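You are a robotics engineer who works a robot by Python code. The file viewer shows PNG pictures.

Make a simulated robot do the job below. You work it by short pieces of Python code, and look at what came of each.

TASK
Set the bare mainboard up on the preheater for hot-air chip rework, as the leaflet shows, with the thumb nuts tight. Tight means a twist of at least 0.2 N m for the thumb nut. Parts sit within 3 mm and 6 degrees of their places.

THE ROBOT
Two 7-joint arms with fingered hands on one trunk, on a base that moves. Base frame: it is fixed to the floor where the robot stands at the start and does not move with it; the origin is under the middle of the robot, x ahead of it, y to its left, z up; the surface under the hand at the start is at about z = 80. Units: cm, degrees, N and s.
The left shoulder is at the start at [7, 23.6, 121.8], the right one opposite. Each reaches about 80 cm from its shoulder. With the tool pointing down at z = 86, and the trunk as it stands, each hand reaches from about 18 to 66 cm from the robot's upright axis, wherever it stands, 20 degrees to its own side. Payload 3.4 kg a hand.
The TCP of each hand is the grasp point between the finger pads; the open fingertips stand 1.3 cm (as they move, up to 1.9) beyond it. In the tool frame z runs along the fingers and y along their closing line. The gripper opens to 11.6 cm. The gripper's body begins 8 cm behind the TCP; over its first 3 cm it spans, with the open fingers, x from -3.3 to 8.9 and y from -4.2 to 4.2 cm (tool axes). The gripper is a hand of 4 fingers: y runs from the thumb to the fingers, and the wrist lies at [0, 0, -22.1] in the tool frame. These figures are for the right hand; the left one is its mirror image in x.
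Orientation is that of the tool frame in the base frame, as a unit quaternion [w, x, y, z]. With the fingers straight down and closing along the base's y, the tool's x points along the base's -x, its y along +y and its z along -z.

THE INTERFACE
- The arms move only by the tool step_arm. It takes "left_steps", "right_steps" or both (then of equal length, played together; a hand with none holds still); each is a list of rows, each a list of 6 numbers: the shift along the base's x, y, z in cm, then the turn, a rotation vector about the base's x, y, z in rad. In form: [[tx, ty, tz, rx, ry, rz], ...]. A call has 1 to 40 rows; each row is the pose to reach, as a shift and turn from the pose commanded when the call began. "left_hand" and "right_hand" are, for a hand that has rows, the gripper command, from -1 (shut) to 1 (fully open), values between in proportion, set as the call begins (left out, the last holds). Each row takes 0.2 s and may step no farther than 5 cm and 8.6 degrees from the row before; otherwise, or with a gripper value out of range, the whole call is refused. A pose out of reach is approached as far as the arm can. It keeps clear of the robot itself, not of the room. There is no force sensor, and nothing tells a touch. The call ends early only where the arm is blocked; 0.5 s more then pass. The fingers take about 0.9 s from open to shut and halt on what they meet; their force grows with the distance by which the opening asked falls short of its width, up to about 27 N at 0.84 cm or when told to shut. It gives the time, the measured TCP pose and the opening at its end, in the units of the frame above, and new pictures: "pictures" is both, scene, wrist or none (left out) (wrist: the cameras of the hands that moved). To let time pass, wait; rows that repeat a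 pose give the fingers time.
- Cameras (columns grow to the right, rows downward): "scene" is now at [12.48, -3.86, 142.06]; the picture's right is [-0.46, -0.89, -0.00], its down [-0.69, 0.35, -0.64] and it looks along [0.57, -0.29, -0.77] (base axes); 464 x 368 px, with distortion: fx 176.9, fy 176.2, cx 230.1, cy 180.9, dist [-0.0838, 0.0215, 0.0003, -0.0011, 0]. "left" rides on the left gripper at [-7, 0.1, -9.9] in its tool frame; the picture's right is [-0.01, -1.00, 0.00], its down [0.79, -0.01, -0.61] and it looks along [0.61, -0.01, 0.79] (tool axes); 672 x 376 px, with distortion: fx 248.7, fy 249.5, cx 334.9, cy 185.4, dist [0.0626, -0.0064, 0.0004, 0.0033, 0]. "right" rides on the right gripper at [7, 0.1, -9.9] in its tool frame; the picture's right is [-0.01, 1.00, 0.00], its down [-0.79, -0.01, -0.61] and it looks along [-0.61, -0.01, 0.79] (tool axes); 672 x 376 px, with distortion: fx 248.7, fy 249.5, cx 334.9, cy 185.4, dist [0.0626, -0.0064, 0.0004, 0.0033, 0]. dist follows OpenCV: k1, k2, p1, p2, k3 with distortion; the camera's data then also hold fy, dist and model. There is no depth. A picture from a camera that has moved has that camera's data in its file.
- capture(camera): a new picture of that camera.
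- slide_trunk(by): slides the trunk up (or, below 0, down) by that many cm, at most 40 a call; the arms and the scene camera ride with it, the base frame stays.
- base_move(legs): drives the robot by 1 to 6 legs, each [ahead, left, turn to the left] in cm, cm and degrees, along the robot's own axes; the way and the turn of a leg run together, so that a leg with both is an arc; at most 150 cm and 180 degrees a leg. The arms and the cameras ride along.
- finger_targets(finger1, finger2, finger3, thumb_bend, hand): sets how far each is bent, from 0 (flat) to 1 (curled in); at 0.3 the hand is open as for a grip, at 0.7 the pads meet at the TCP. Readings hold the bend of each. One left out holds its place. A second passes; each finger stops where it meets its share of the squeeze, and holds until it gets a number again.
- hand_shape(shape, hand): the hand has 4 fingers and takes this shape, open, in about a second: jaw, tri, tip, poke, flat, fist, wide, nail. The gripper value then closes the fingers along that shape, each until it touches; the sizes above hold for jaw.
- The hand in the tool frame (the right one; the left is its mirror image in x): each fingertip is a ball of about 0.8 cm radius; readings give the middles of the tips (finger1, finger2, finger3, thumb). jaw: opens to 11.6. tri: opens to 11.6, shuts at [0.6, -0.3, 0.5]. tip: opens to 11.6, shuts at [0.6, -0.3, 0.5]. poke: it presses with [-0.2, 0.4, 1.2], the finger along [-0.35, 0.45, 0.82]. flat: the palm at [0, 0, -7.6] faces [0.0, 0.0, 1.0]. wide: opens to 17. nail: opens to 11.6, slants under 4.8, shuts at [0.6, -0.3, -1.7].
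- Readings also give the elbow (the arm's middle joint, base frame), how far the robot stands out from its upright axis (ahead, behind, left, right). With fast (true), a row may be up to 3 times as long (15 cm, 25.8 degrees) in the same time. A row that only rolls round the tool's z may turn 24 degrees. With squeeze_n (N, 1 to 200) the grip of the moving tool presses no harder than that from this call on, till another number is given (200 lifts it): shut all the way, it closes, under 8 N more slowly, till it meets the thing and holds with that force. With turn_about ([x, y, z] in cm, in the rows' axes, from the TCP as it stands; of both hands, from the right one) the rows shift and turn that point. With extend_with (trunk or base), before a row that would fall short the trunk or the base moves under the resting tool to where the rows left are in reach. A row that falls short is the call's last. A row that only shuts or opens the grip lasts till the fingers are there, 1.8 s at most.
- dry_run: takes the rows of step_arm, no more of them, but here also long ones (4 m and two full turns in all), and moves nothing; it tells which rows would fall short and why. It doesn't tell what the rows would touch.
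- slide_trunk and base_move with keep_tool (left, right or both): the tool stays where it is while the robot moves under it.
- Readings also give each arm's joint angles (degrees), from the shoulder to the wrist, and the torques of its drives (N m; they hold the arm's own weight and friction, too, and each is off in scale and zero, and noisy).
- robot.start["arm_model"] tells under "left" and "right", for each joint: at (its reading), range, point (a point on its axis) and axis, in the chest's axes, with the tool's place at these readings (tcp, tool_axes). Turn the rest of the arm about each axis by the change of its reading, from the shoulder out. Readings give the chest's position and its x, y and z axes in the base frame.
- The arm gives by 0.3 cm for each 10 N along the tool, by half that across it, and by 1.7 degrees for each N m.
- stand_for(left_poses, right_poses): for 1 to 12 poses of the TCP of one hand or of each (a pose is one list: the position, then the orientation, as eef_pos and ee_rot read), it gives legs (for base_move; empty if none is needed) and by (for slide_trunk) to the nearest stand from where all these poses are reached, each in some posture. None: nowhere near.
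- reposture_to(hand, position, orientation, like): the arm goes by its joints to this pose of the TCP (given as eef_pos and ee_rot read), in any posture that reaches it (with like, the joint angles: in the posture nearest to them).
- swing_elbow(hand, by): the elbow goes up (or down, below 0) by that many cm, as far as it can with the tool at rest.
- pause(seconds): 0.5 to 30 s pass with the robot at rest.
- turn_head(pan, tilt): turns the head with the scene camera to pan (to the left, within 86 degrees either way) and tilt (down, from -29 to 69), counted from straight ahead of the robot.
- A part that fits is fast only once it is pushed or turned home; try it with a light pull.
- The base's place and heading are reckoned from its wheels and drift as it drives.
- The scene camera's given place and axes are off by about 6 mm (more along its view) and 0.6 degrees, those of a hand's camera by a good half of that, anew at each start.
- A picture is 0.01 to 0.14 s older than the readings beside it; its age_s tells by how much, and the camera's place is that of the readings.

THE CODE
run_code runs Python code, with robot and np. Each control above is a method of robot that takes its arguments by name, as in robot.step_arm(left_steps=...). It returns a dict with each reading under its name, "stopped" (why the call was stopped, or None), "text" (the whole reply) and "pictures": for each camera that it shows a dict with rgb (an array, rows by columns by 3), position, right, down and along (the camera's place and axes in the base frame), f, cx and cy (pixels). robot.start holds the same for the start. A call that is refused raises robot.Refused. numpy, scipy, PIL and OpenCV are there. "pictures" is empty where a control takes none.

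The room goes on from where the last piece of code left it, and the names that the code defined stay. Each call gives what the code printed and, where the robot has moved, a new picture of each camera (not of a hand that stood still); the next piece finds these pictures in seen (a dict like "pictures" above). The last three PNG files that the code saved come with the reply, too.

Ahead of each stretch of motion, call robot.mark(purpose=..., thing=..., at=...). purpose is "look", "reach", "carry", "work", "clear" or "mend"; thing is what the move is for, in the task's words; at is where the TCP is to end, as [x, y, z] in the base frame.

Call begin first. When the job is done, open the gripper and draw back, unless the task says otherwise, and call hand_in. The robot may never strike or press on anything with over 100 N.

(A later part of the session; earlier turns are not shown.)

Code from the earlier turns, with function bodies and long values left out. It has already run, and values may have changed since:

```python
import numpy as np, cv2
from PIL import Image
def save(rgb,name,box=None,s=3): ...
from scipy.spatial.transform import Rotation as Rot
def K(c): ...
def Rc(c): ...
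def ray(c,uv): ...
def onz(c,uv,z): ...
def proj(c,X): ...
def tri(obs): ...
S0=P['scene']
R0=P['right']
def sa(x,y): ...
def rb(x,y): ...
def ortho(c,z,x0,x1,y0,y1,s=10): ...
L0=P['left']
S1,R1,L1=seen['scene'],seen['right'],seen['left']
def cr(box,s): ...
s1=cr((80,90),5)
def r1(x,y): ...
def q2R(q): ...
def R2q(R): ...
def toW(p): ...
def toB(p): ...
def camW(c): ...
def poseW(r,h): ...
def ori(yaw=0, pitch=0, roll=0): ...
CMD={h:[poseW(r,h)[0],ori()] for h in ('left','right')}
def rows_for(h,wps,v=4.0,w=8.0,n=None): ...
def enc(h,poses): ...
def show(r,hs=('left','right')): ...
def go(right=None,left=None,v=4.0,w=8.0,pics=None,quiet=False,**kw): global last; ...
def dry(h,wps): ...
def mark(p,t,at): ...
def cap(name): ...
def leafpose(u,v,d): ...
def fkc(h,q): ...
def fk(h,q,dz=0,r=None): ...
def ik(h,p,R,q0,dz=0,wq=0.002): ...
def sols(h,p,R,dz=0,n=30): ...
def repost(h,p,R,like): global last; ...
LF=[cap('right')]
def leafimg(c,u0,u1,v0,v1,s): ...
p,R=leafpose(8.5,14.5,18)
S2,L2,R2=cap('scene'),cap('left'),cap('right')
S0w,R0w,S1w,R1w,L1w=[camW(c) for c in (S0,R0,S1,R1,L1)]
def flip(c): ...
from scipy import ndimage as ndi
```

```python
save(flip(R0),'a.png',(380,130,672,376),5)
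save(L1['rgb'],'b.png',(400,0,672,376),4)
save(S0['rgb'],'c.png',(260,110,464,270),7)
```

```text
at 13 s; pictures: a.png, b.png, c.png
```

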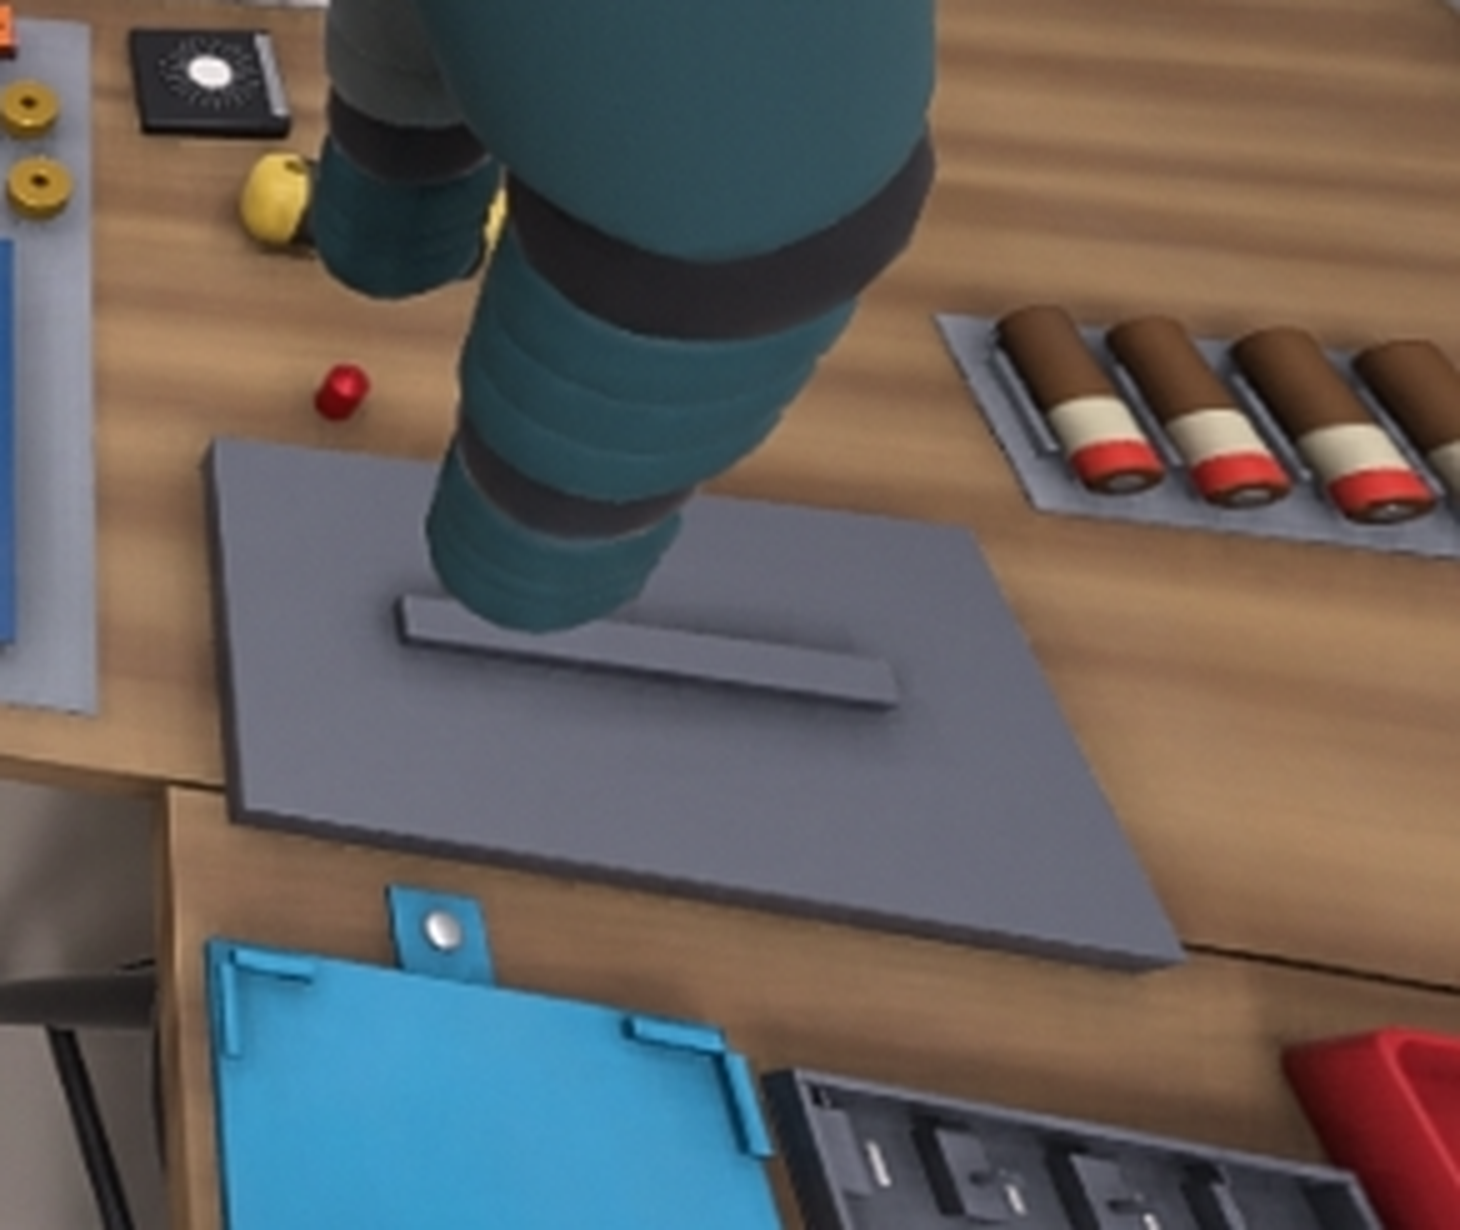

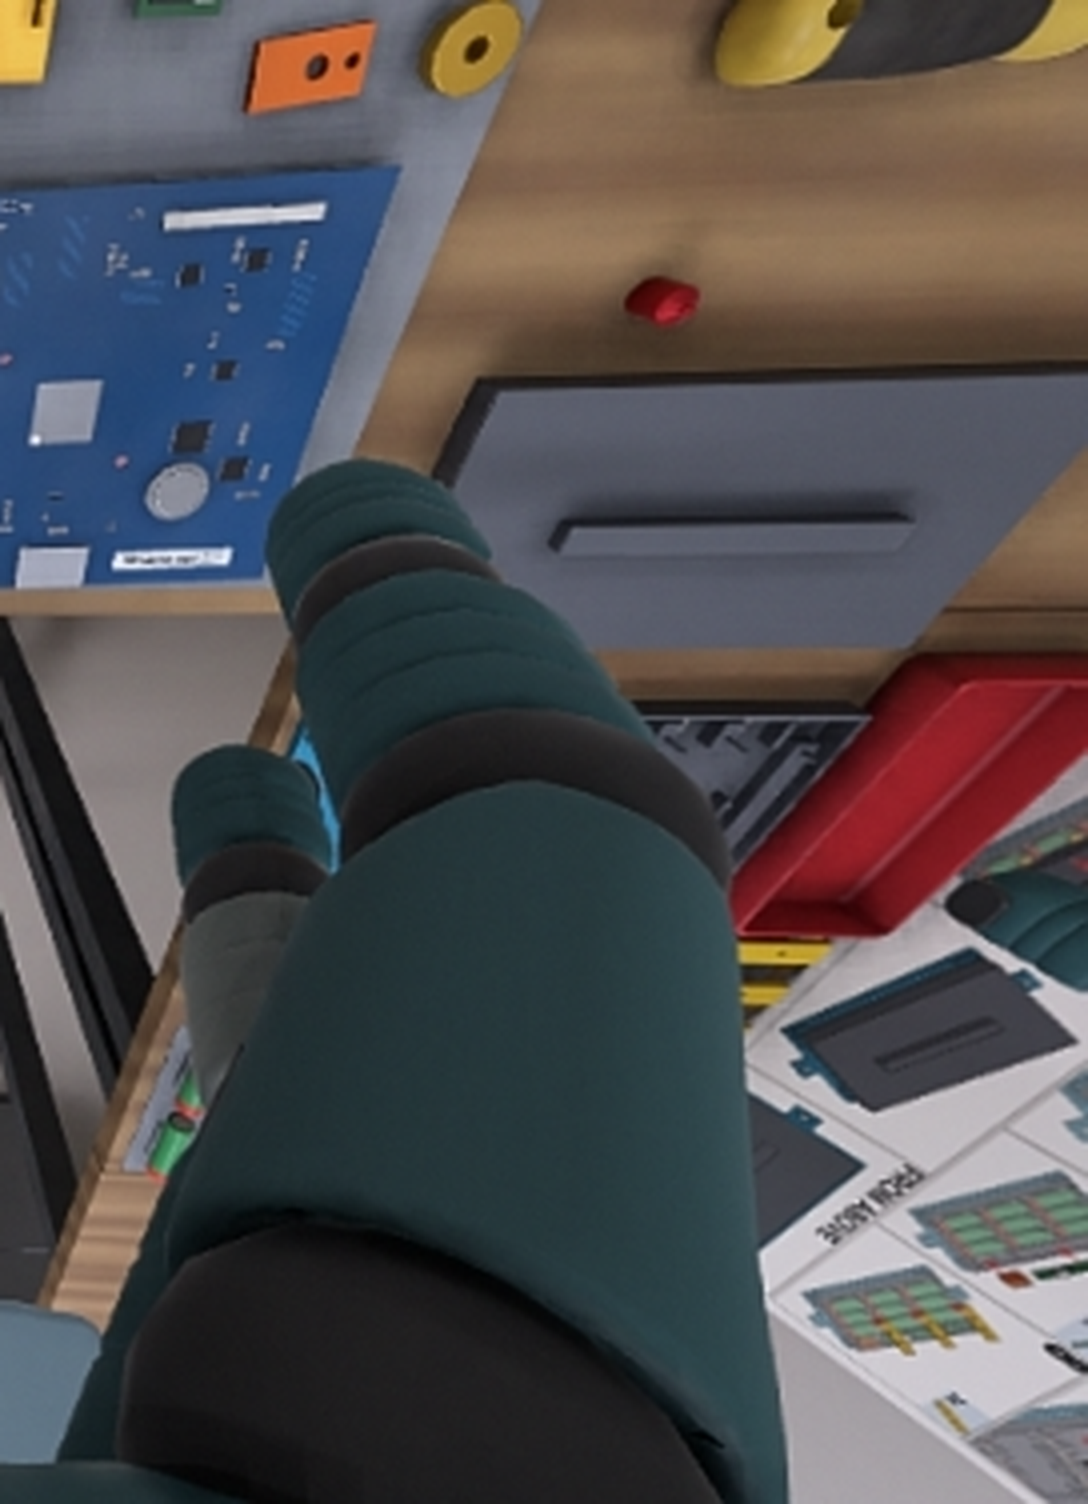

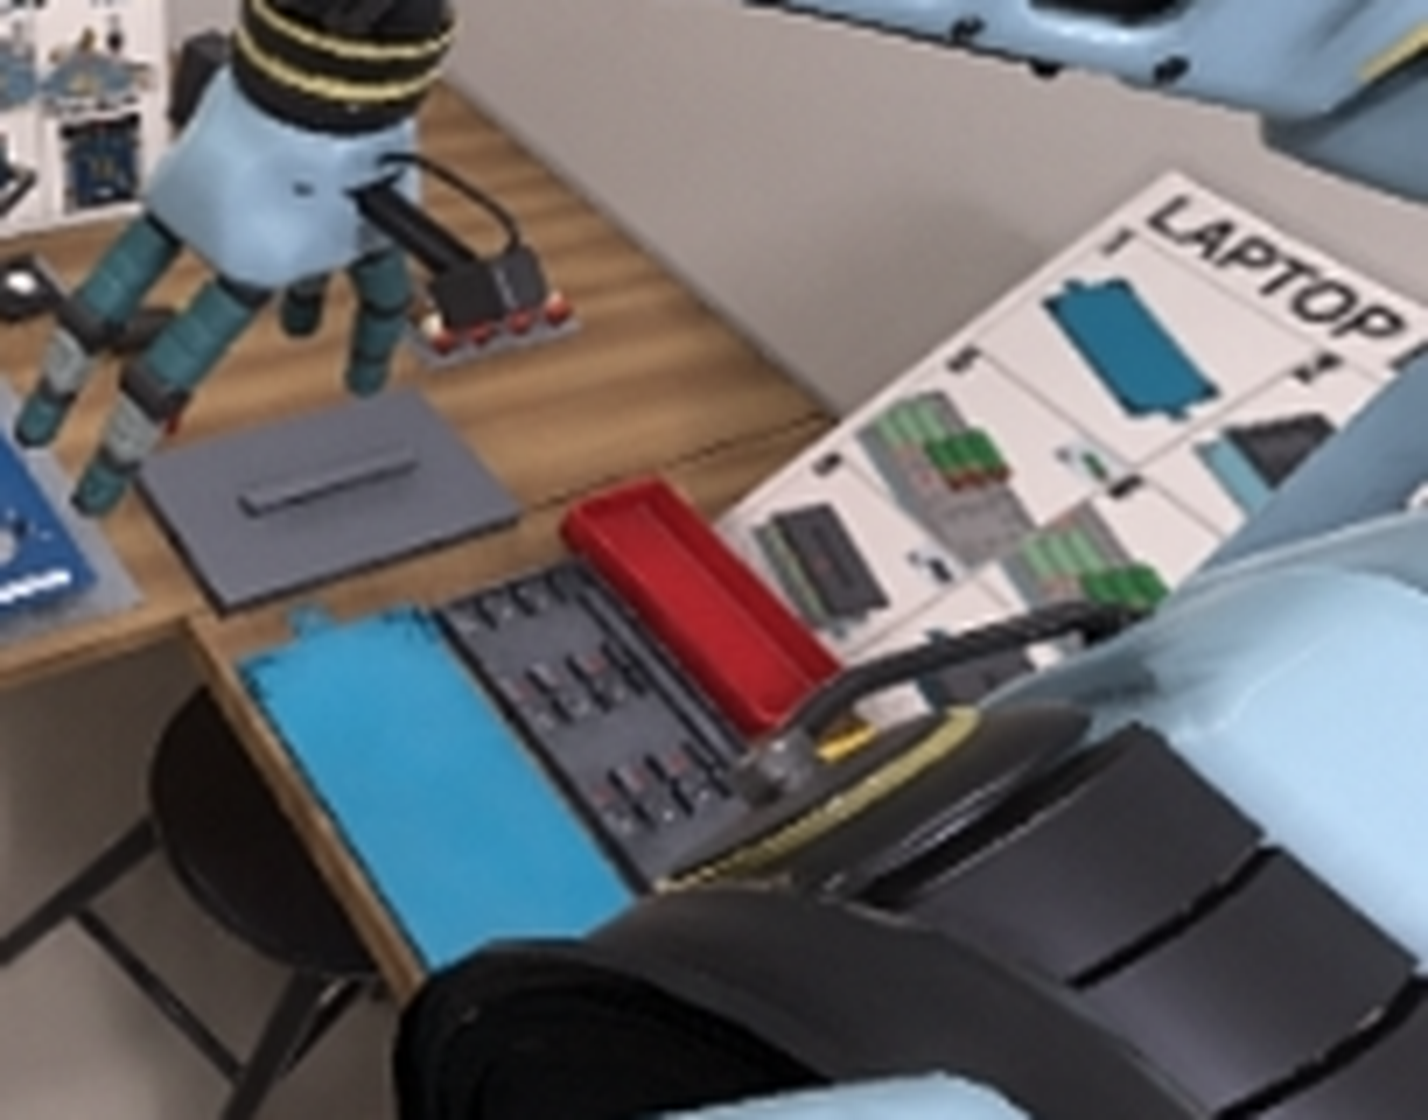

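```python
robot.mark(purpose='look',thing='second red support pin',at=[float(x) for x in toB(CMD['right'][0])])
r=robot.turn_head(pan=42,tilt=45); last=r
S3=cap('scene')
save(S3['rgb'],'a.png',None,3.3)
```

```text
at 15 s; pictures: scene, a.png
```

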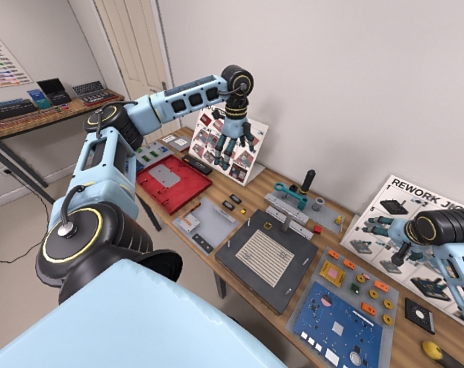

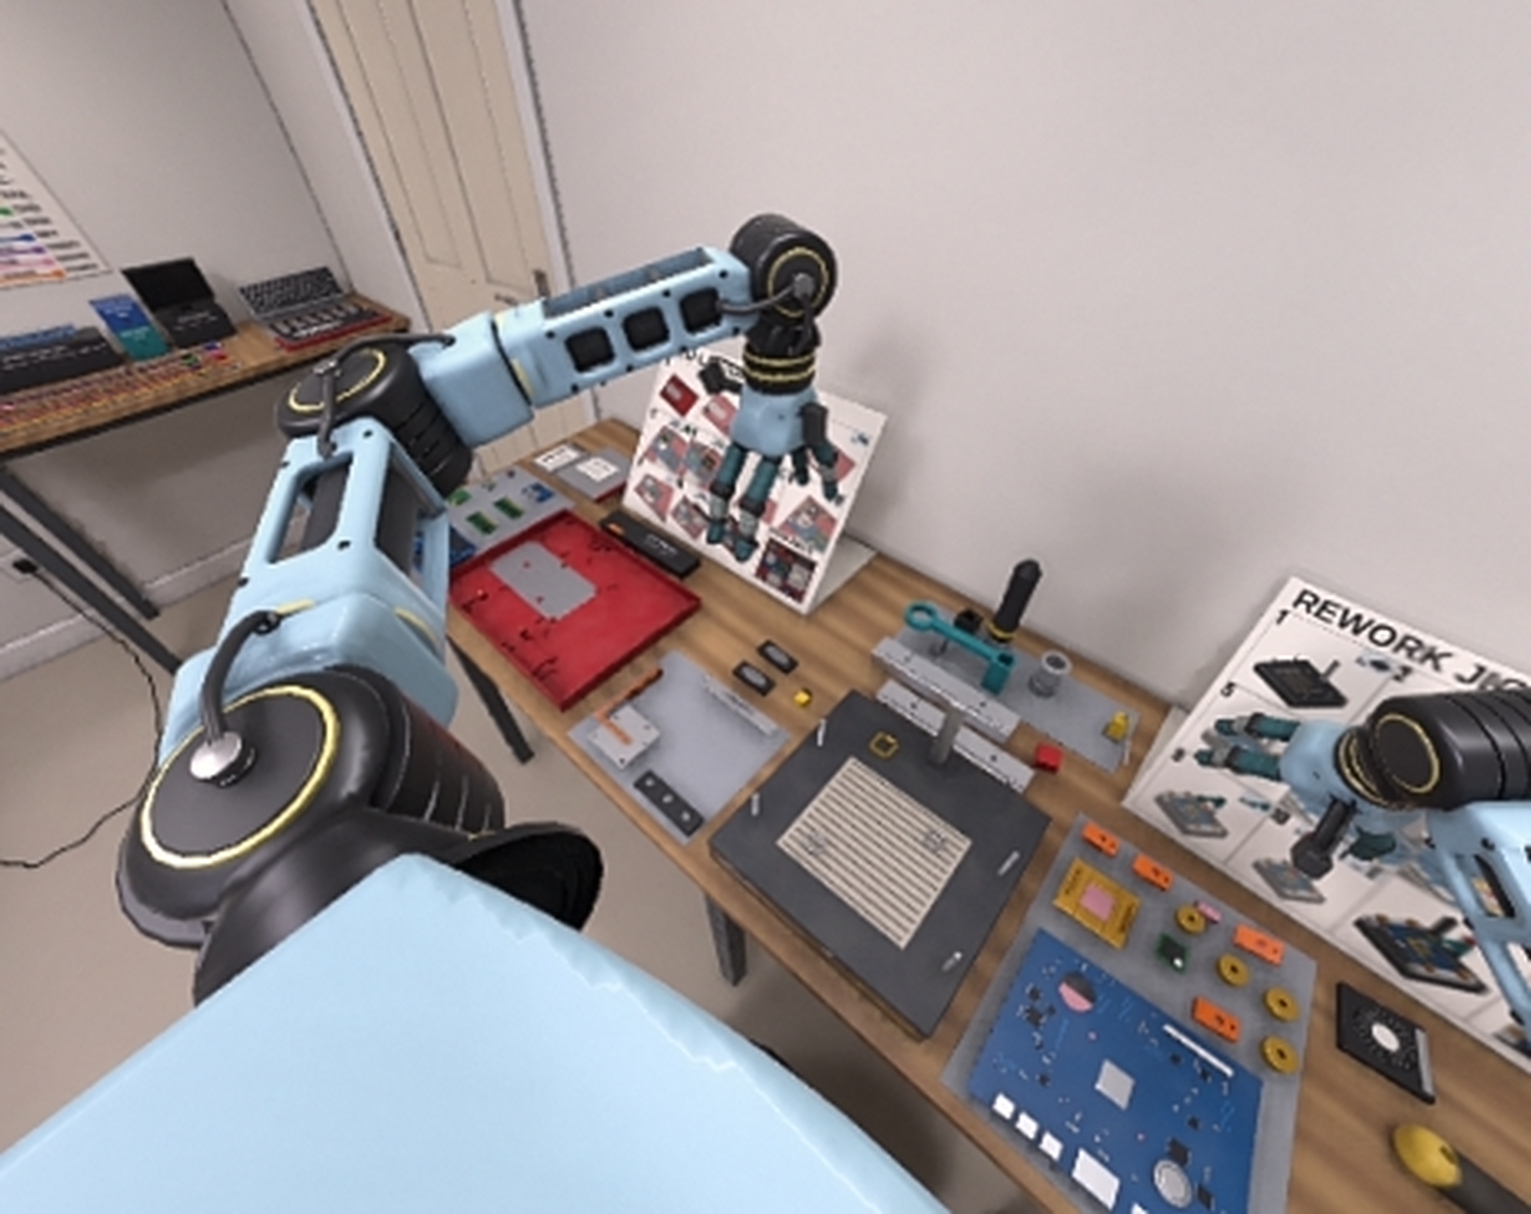

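```python
l2=cr((180,0),4); s2=cr((0,120),4); l1=cr((0,0),3)
pts={'studFL_top':[(L2,l2(120,668)),(S2,s2(418,717))],'studBL_top':[(L2,l2(448,668)),(S2,s2(407,561)),(L1w,l1(370,148))],
'studFR_top':[(L2,l2(265,1065)),(S2,s2(744,561)),(L1w,l1(958,378))],'studBR_top':[(L2,l2(498,1065)),(S2,s2(697,433)),(L1w,l1(948,143))],
'ringF':[(L2,l2(249,748)),(L1w,l1(658,347))],'ringB':[(L2,l2(463,901)),(L1w,l1(804,179))],
'gridFL':[(L2,l2(171,686)),(L1w,l1(618,390))],'gridBR':[(L2,l2(521,940)),(L1w,l1(864,114))],
'post':[(L2,l2(642,1040)),(S2,s2(509,388))],'nearrail_hL':[(L2,l2(785,683)),(S2,s2(493,426)),(R1w,r1(70,523))],'nearrail_hR':[(L2,l2(759,870)),(S2,s2(610,381)),(R1w,r1(286,521))],
'farrail_hL':[(L2,l2(948,589)),(S2,s2(440,393)),(R1w,r1(60,445))],'farrail_hR':[(L2,l2(898,801)),(S2,s2(554,350)),(R1w,r1(263,443))],
'pinA':[(L1w,(566,75.5)),(R1w,(313.5,81.3)),(L2,(298.8,318))],'wand':[(S1w,s1(155,397)),(R1w,r1(103,118))],'cap':[(L2,l2(857,925)),(S2,s2(650,324))]}
for n,o in pts.items(): print(n,*tri(o))
for stand in ([8,4,0],[6,4,0],[10,2,0]):
    st=np.array(stand); print('stand',stand)
    for p,yaw in (([30,2.5,88],0),([30,24,88],0),([43,24,88],0),([24,-16,84],0),([37.5,-36,81],0)):
        ps=rows_for('right',[([45,-10,100],ori()),(np.array(p)-st+[0,0,8],ori(yaw)),(np.array(p)-st,ori(yaw))],15,25)
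        print(p,robot.dry_run(right_steps=enc('right',ps))['text'].split('\n')[0])
```

```text
studFL_top [30.84 23.96 89.07] [0.21, 0.21]
studBL_top [42.1  24.18 89.09] [0.28, 0.28, 0.37]
studFR_top [31.66  1.41 88.35] [1.03, 0.28, 1.19]
studBR_top [42.53  1.5  88.94] [0.57, 0.13, 0.6]
ringF [32.65 17.61 85.04] [0.27, 0.27]
ringB [40.71  8.6  85.08] [0.3, 0.3]
gridFL [30.16 20.55 84.86] [0.22, 0.22]
gridBR [43.24  5.58 84.82] [0.29, 0.29]
post [48.59 12.56 95.67] [0.0, 0.0]
nearrail_hL [54.93 19.07 82.38] [0.11, 0.32, 0.21]
nearrail_hR [54.78  8.02 82.46] [0.1, 0.27, 0.17]
farrail_hL [60.85 23.54 82.37] [0.09, 0.36, 0.28]
farrail_hR [60.82 12.49 82.43] [0.1, 0.29, 0.2]
pinA [ 37.33 -35.94  81.04] [0.28, 0.02, 0.29]
wand [71.28 15.23 96.38] [0.0, 0.0]
cap [60.47  3.1  81.54] [0.1, 0.1]
stand [8, 4, 0]
[30, 2.5, 88] right hand would fall short: row 4, 5 (row 4: the arm would meet the robot's body; short by 0.6 cm and 0.0 degrees; another posture of the arm reaches the last pose; with extend_with the robot looks for a place from which the rows are in reach)
[30, 24, 88] right hand would fall short: row 5, 6 (row 5: the arm would meet the robot's body; short by 1.6 cm and 0.0 degrees; no clear posture reaches the last pose from here; it does with the base 0.0 cm ahead and 10.0 to the left; it does with the tool turned by [12.0, 9.0, 0.0] degrees about the base axes; with extend_with the robot looks for a place from which the rows are in reach)
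[43, 24, 88] right hand would fall short: row 6 (row 6: the arm would meet the robot's body; short by 6.9 cm and 0.0 degrees; the last pose is in reach with the trunk moved by -10.0 cm; with extend_with the robot looks for a place from which the rows are in reach)
[24, -16, 84] right hand would fall short: row 4, 5, 6 (row 4: joint 4 at its end (1 is at the shoulder); short by 3.5 cm and 0.0 degrees; the last pose is in reach with the trunk moved by 10.0 cm; with extend_with the robot looks for a place from which the rows are in reach)
[37.5, -36, 81] every row is in reach
stand [6, 4, 0]
[30, 2.5, 88] every row is in reach
[30, 24, 88] right hand would fall short: row 5, 6 (row 5: joint 2 at its end (1 is at the shoulder); short by 1.0 cm and 0.0 degrees; no clear posture reaches the last pose from here; it does with the base 0.0 cm ahead and 10.0 to the left; it does with the tool turned by [12.0, 9.0, 0.0] degrees about the base axes; with extend_with the robot looks for a place from which the rows are in reach)
[43, 24, 88] right hand would fall short: row 5, 6 (row 5: joint 2 at its end (1 is at the shoulder); short by 0.9 cm and 0.0 degrees; no clear posture reaches the last pose from here; it does with the base 7.1 cm ahead and 7.1 to the left; it does with the tool turned by [12.0, 9.0, 0.0] degrees about the base axes; with extend_with the robot looks for a place from which the rows are in reach)
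[24, -16, 84] right hand would fall short: row 4, 5 (row 4: joint 4 at its end (1 is at the shoulder); short by 12.1 cm and 0.0 degrees; the last pose is in reach with the trunk moved by 5.0 cm; with extend_with the robot looks for a place from which the rows are in reach)
[37.5, -36, 81] every row is in reach
stand [10, 2, 0]
[30, 2.5, 88] right hand would fall short: row 4, 5 (row 4: the arm would meet the robot's body; short by 2.8 cm and 0.0 degrees; another posture of the arm reaches the last pose; with extend_with the robot looks for a place from which the rows are in reach)
[30, 24, 88] right hand would fall short: row 5, 6 (row 5: joint 2 at its end (1 is at the shoulder); short by 4.2 cm and 0.0 degrees; no clear posture reaches the last pose from here; it does with the base 0.0 cm ahead and 10.0 to the left; it does with the tool turned by [15.0, -2.0, 0.0] degrees about the base axes; with extend_with the robot looks for a place from which the rows are in reach)
[43, 24, 88] right hand would fall short: row 5, 6 (row 5: the arm would meet the robot's body; short by 2.3 cm and 0.0 degrees; no clear posture reaches the last pose from here; it does with the base 7.1 cm ahead and 7.1 to the left; it does with the tool turned by [12.0, 9.0, 0.0] degrees about the base axes; with extend_with the robot looks for a place from which the rows are in reach)
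[24, -16, 84] right hand would fall short: row 4, 5, 6 (row 4: joint 4 at its end (1 is at the shoulder); short by 4.2 cm and 0.0 degrees; the last pose is in reach with the trunk moved by 10.0 cm; with extend_with the robot looks for a place from which the rows are in reach)
[37.5, -36, 81] every row is in reach
at 15 s; pictures: scene
```

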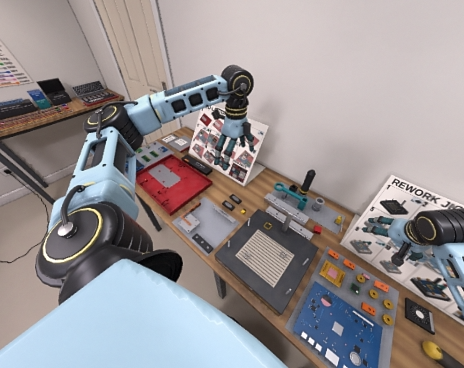

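```python
print(onz(S0w,[(185,274),(189,271)],0),onz(S2,[s2(712,785),s2(712,805)],0),onz(S3,[(722/3.3,985/3.3),(745/3.3,978/3.3)],0))
print(tri([(S0w,(186,272)),(S2,s2(710,795))]))
save(S2['rgb'],'a.png',(120,290,270,350),8)
for stand in ([2,9,0],[3,8,0]):
    st=np.array(stand); print('stand',stand)
    for h,p,yaw in (('right',[31,1.5,88],0),('right',[31,24,88],0),('right',[42,24,88],0),('right',[24,-16,84],0),('right',[37.5,-36,81],0),('right',[55,13.5,81],90),('left',[55,13.5,81],90),('left',[61,18,81],90),('left',[36.5,24,86],180)):
        ps=rows_for(h,[([45,-10 if h=='right' else 20,100],ori(yaw if h=='left' else 0)),(np.array(p)-st+[0,0,8],ori(yaw)),(np.array(p)-st,ori(yaw))],15,25)
        print(h,p,robot.dry_run(**{h+'_steps':enc(h,ps)})['text'].split('\n')[0])
```

```text
[[27.53 29.11  0.  ]
 [28.74 25.88  0.  ]] [[29.81 26.08  0.  ]
 [27.17 26.92  0.  ]] [[25.85 29.01  0.  ]
 [30.1  26.29  0.  ]]
(array([29.16, 27.98, -2.71]), [0.63, 0.63])
stand [2, 9, 0]
right [31, 1.5, 88] every row is in reach
right [31, 24, 88] every row is in reach
right [42, 24, 88] every row is in reach
right [24, -16, 84] right hand would fall short: row 4, 5 (row 4: joint 4 at its end (1 is at the shoulder); short by 9.7 cm and 0.0 degrees; the last pose is in reach with the trunk moved by 5.0 cm; with extend_with the robot looks for a place from which the rows are in reach)
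right [37.5, -36, 81] every row is in reach
right [55, 13.5, 81] every row is in reach
left [55, 13.5, 81] every row is in reach
left [61, 18, 81] every row is in reach
left [36.5, 24, 86] every row is in reach
stand [3, 8, 0]
right [31, 1.5, 88] every row is in reach
right [31, 24, 88] every row is in reach
right [42, 24, 88] every row is in reach
right [24, -16, 84] right hand would fall short: row 4, 5 (row 4: joint 4 at its end (1 is at the shoulder); short by 10.4 cm and 0.0 degrees; the last pose is in reach with the trunk moved by 5.0 cm; with extend_with the robot looks for a place from which the rows are in reach)
right [37.5, -36, 81] every row is in reach
right [55, 13.5, 81] every row is in reach
left [55, 13.5, 81] every row is in reach
left [61, 18, 81] every row is in reach
left [36.5, 24, 86] every row is in reach
at 15 s; pictures: scene, a.png
```

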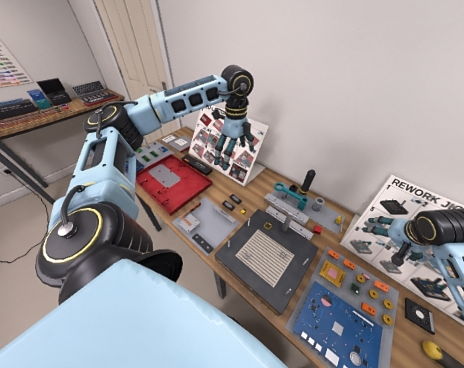

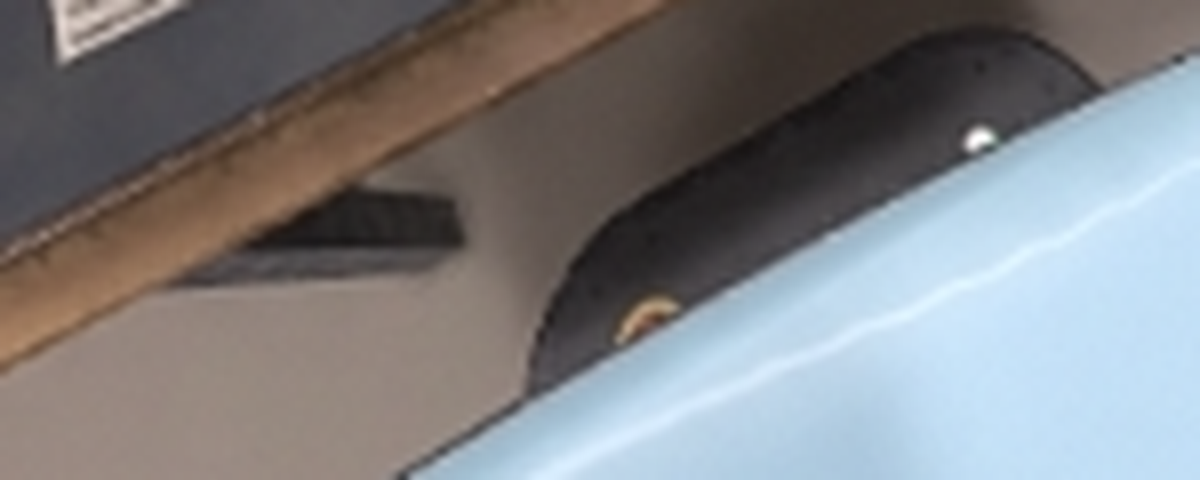

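```python
mark('reach','red support pin',[37.5,-36,95])
r=go(right=[([52,-24,98],ori(0,18)),([39.5,-43,97],ori())])
b0=np.array(r['robot x, y, heading'])
def base(leg,**kw):
    global last
    b0=np.array(last['robot x, y, heading']); r=robot.base_move(legs=[leg],**kw); last=r
    b1=np.array(r['robot x, y, heading']); print(r['stopped'],b0,b1,'W',toW([b1[0],b1[1],0]),b1[2]+9.1)
    dR=Rot.from_euler('z',b1[2]-b0[2],degrees=True); a0=toW([*b0[:2],0]); a1=toW([*b1[:2],0])
    for h in CMD:
        if kw.get('keep_tool') not in (h,'both'): CMD[h]=[a1+dR.apply(CMD[h][0]-a0),dR*CMD[h][1]]
    show(r); return r
r=base([1.5,9,0])
r=robot.turn_head(pan=-8,tilt=58); last=r
S4,L4,R4=cap('scene'),cap('left'),cap('right')
```

```text
right pos [ 39.77 -42.93  97.13] err [0.27 0.07 0.13] rot err [-0.01  0.11  0.27] w 11.61 bend [0.3, 0.3, 0.3, 0.3] J [4.2, 88.4, -7.7, 110.6, 87.3, -87.2, -69.4]
None [ 20.32 -11.15  -9.  ] [23.32 -3.01 -9.2 ] W [1.67 8.51 0.  ] -0.09999999999999964
left pos [ 49.19  44.52 108.27] err [-0.61  0.18  0.27] rot err [ 0.    0.   -0.03] w 11.59 bend [0.3, 0.3, 0.3, 0.3] J [97.9, 67.9, -84.9, 96.0, -85.7, 101.8, 28.6]
right pos [ 40.92 -34.32  97.15] err [-0.1   0.31  0.15] rot err [-0.01  0.11  0.35] w 11.61 bend [0.3, 0.3, 0.3, 0.3] J [4.0, 88.9, -7.8, 110.7, 87.6, -86.9, -69.3]
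at 21 s; pictures: scene, right, left
```

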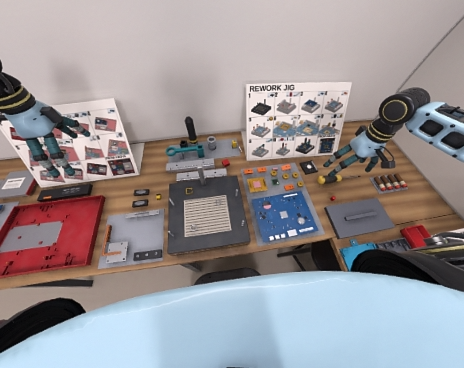

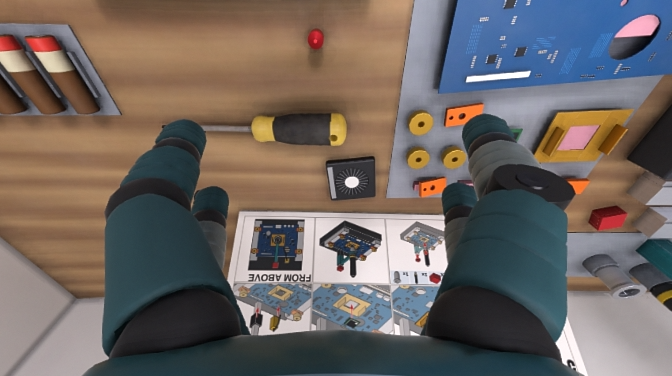

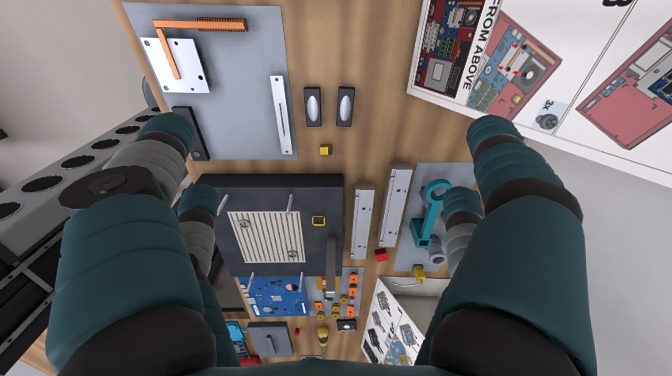

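```python
mark('look','back mat and rails, second red support pin',[59,28,101])
r=go(left=[([59,28,101],ori(112))])
L5=cap('left')
save(L5['rgb'],'a.png',(150,0,520,330),4)
save(S4['rgb'],'b.png',(140,110,360,270),6)
```

```text
left pos [ 58.48  28.34 101.23] err [-0.52  0.34  0.23] rot err [ 0.31  0.09 -0.24] w 11.59 bend [0.3, 0.3, 0.3, 0.3] J [90.4, 34.4, -87.6, 73.8, -90.6, 92.7, 61.2]
at 24 s; pictures: scene, left, a.png, b.png
```

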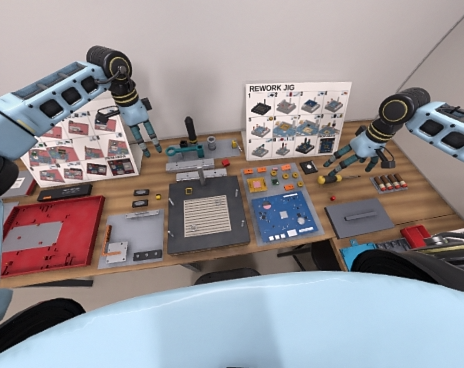

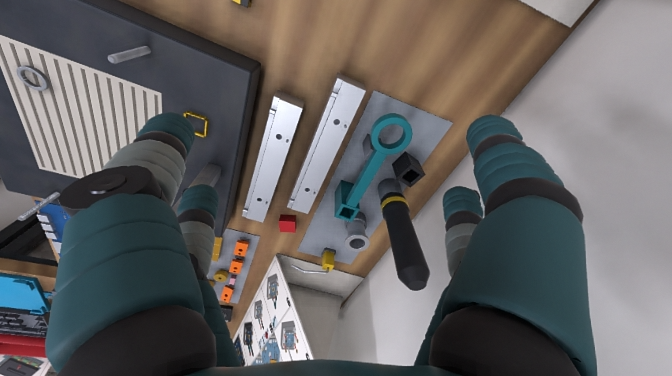

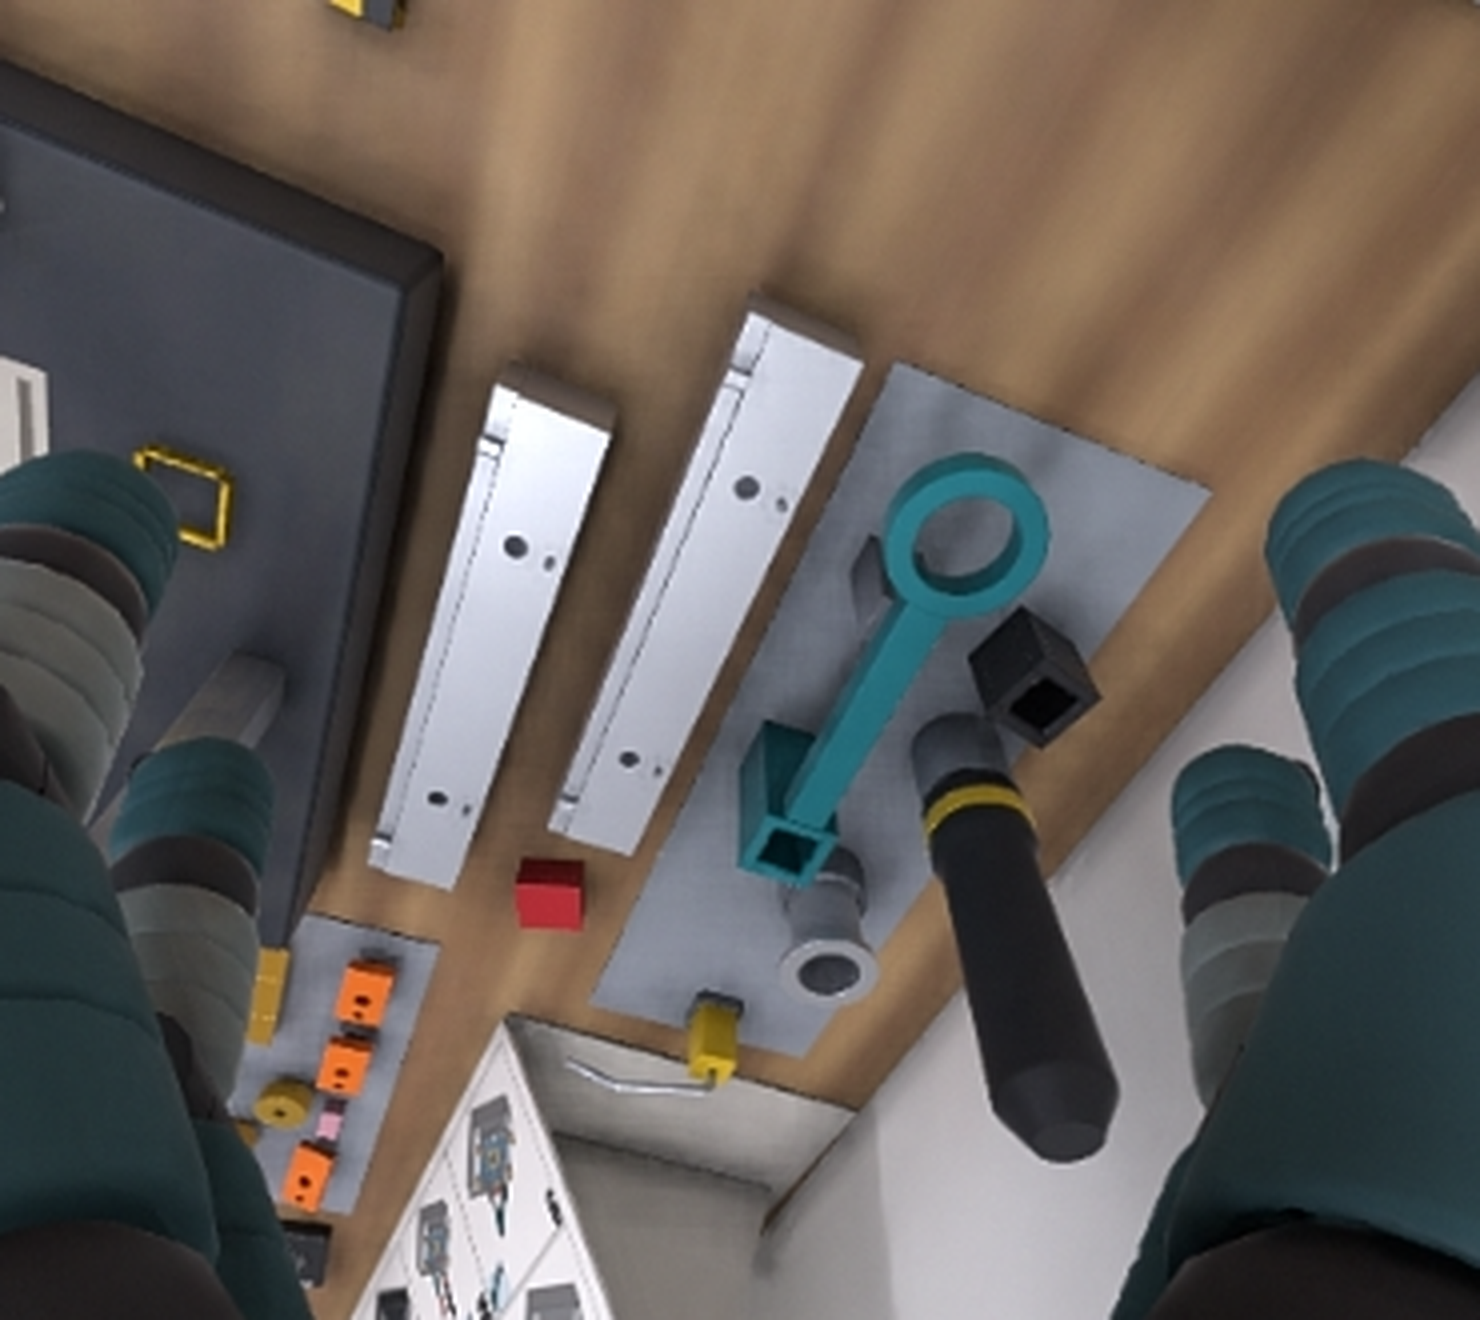

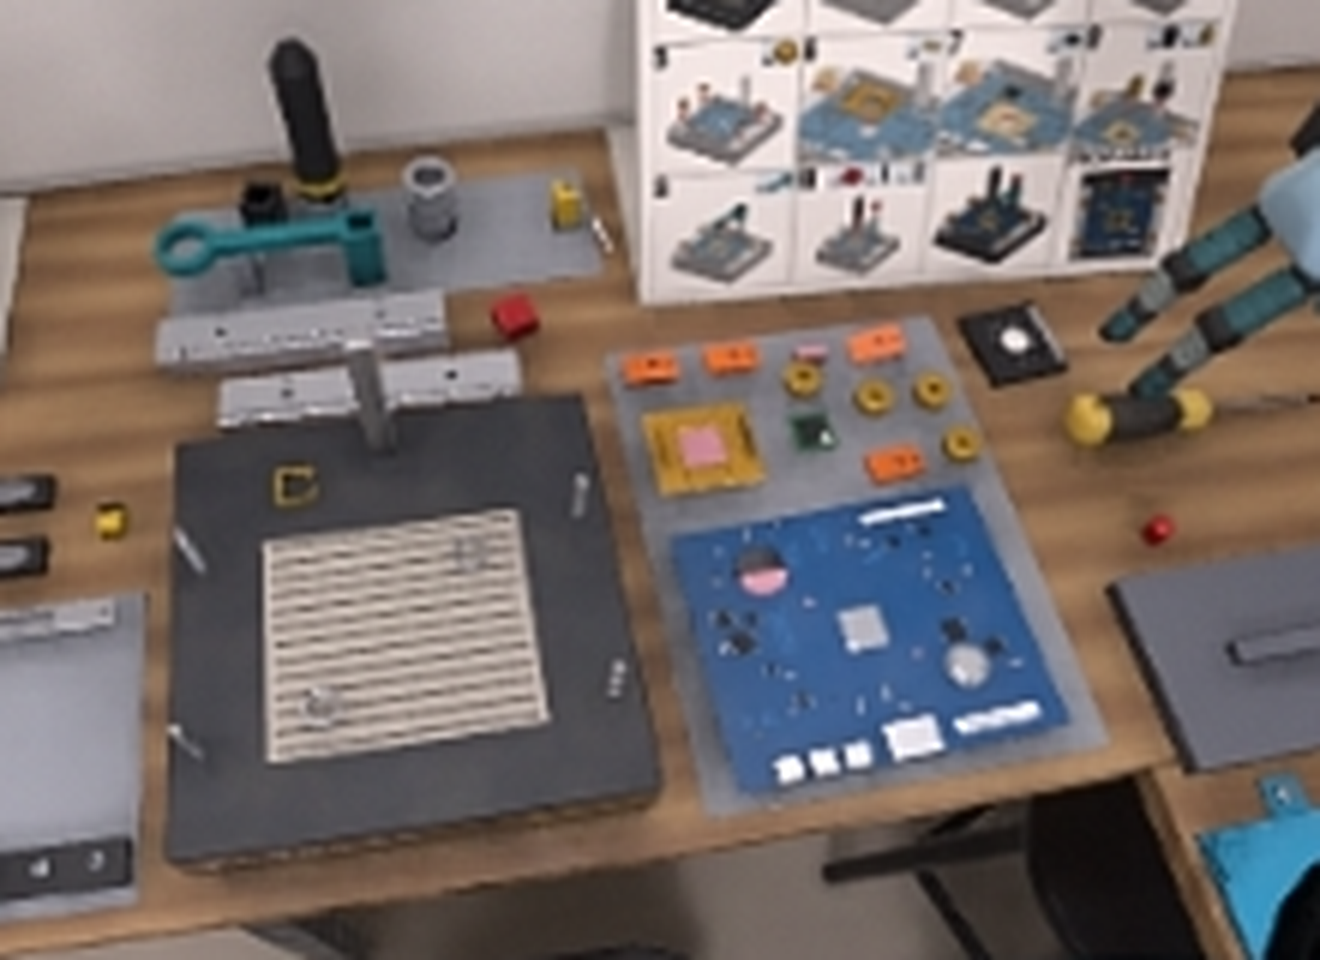

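```python
robot.mark(purpose='look',thing='second red support pin',at=[float(x) for x in toB(CMD['right'][0])])
save(L0['rgb'],'a.png',(440,40,672,376),4)
r=robot.turn_head(pan=-75,tilt=50); last=r
S5=cap('scene')
save(S5['rgb'],'b.png',None,3.3)
save(S4['rgb'],'c.png',(0,150,170,290),8)
```

```text
at 26 s; pictures: scene, a.png, b.png, c.png
```

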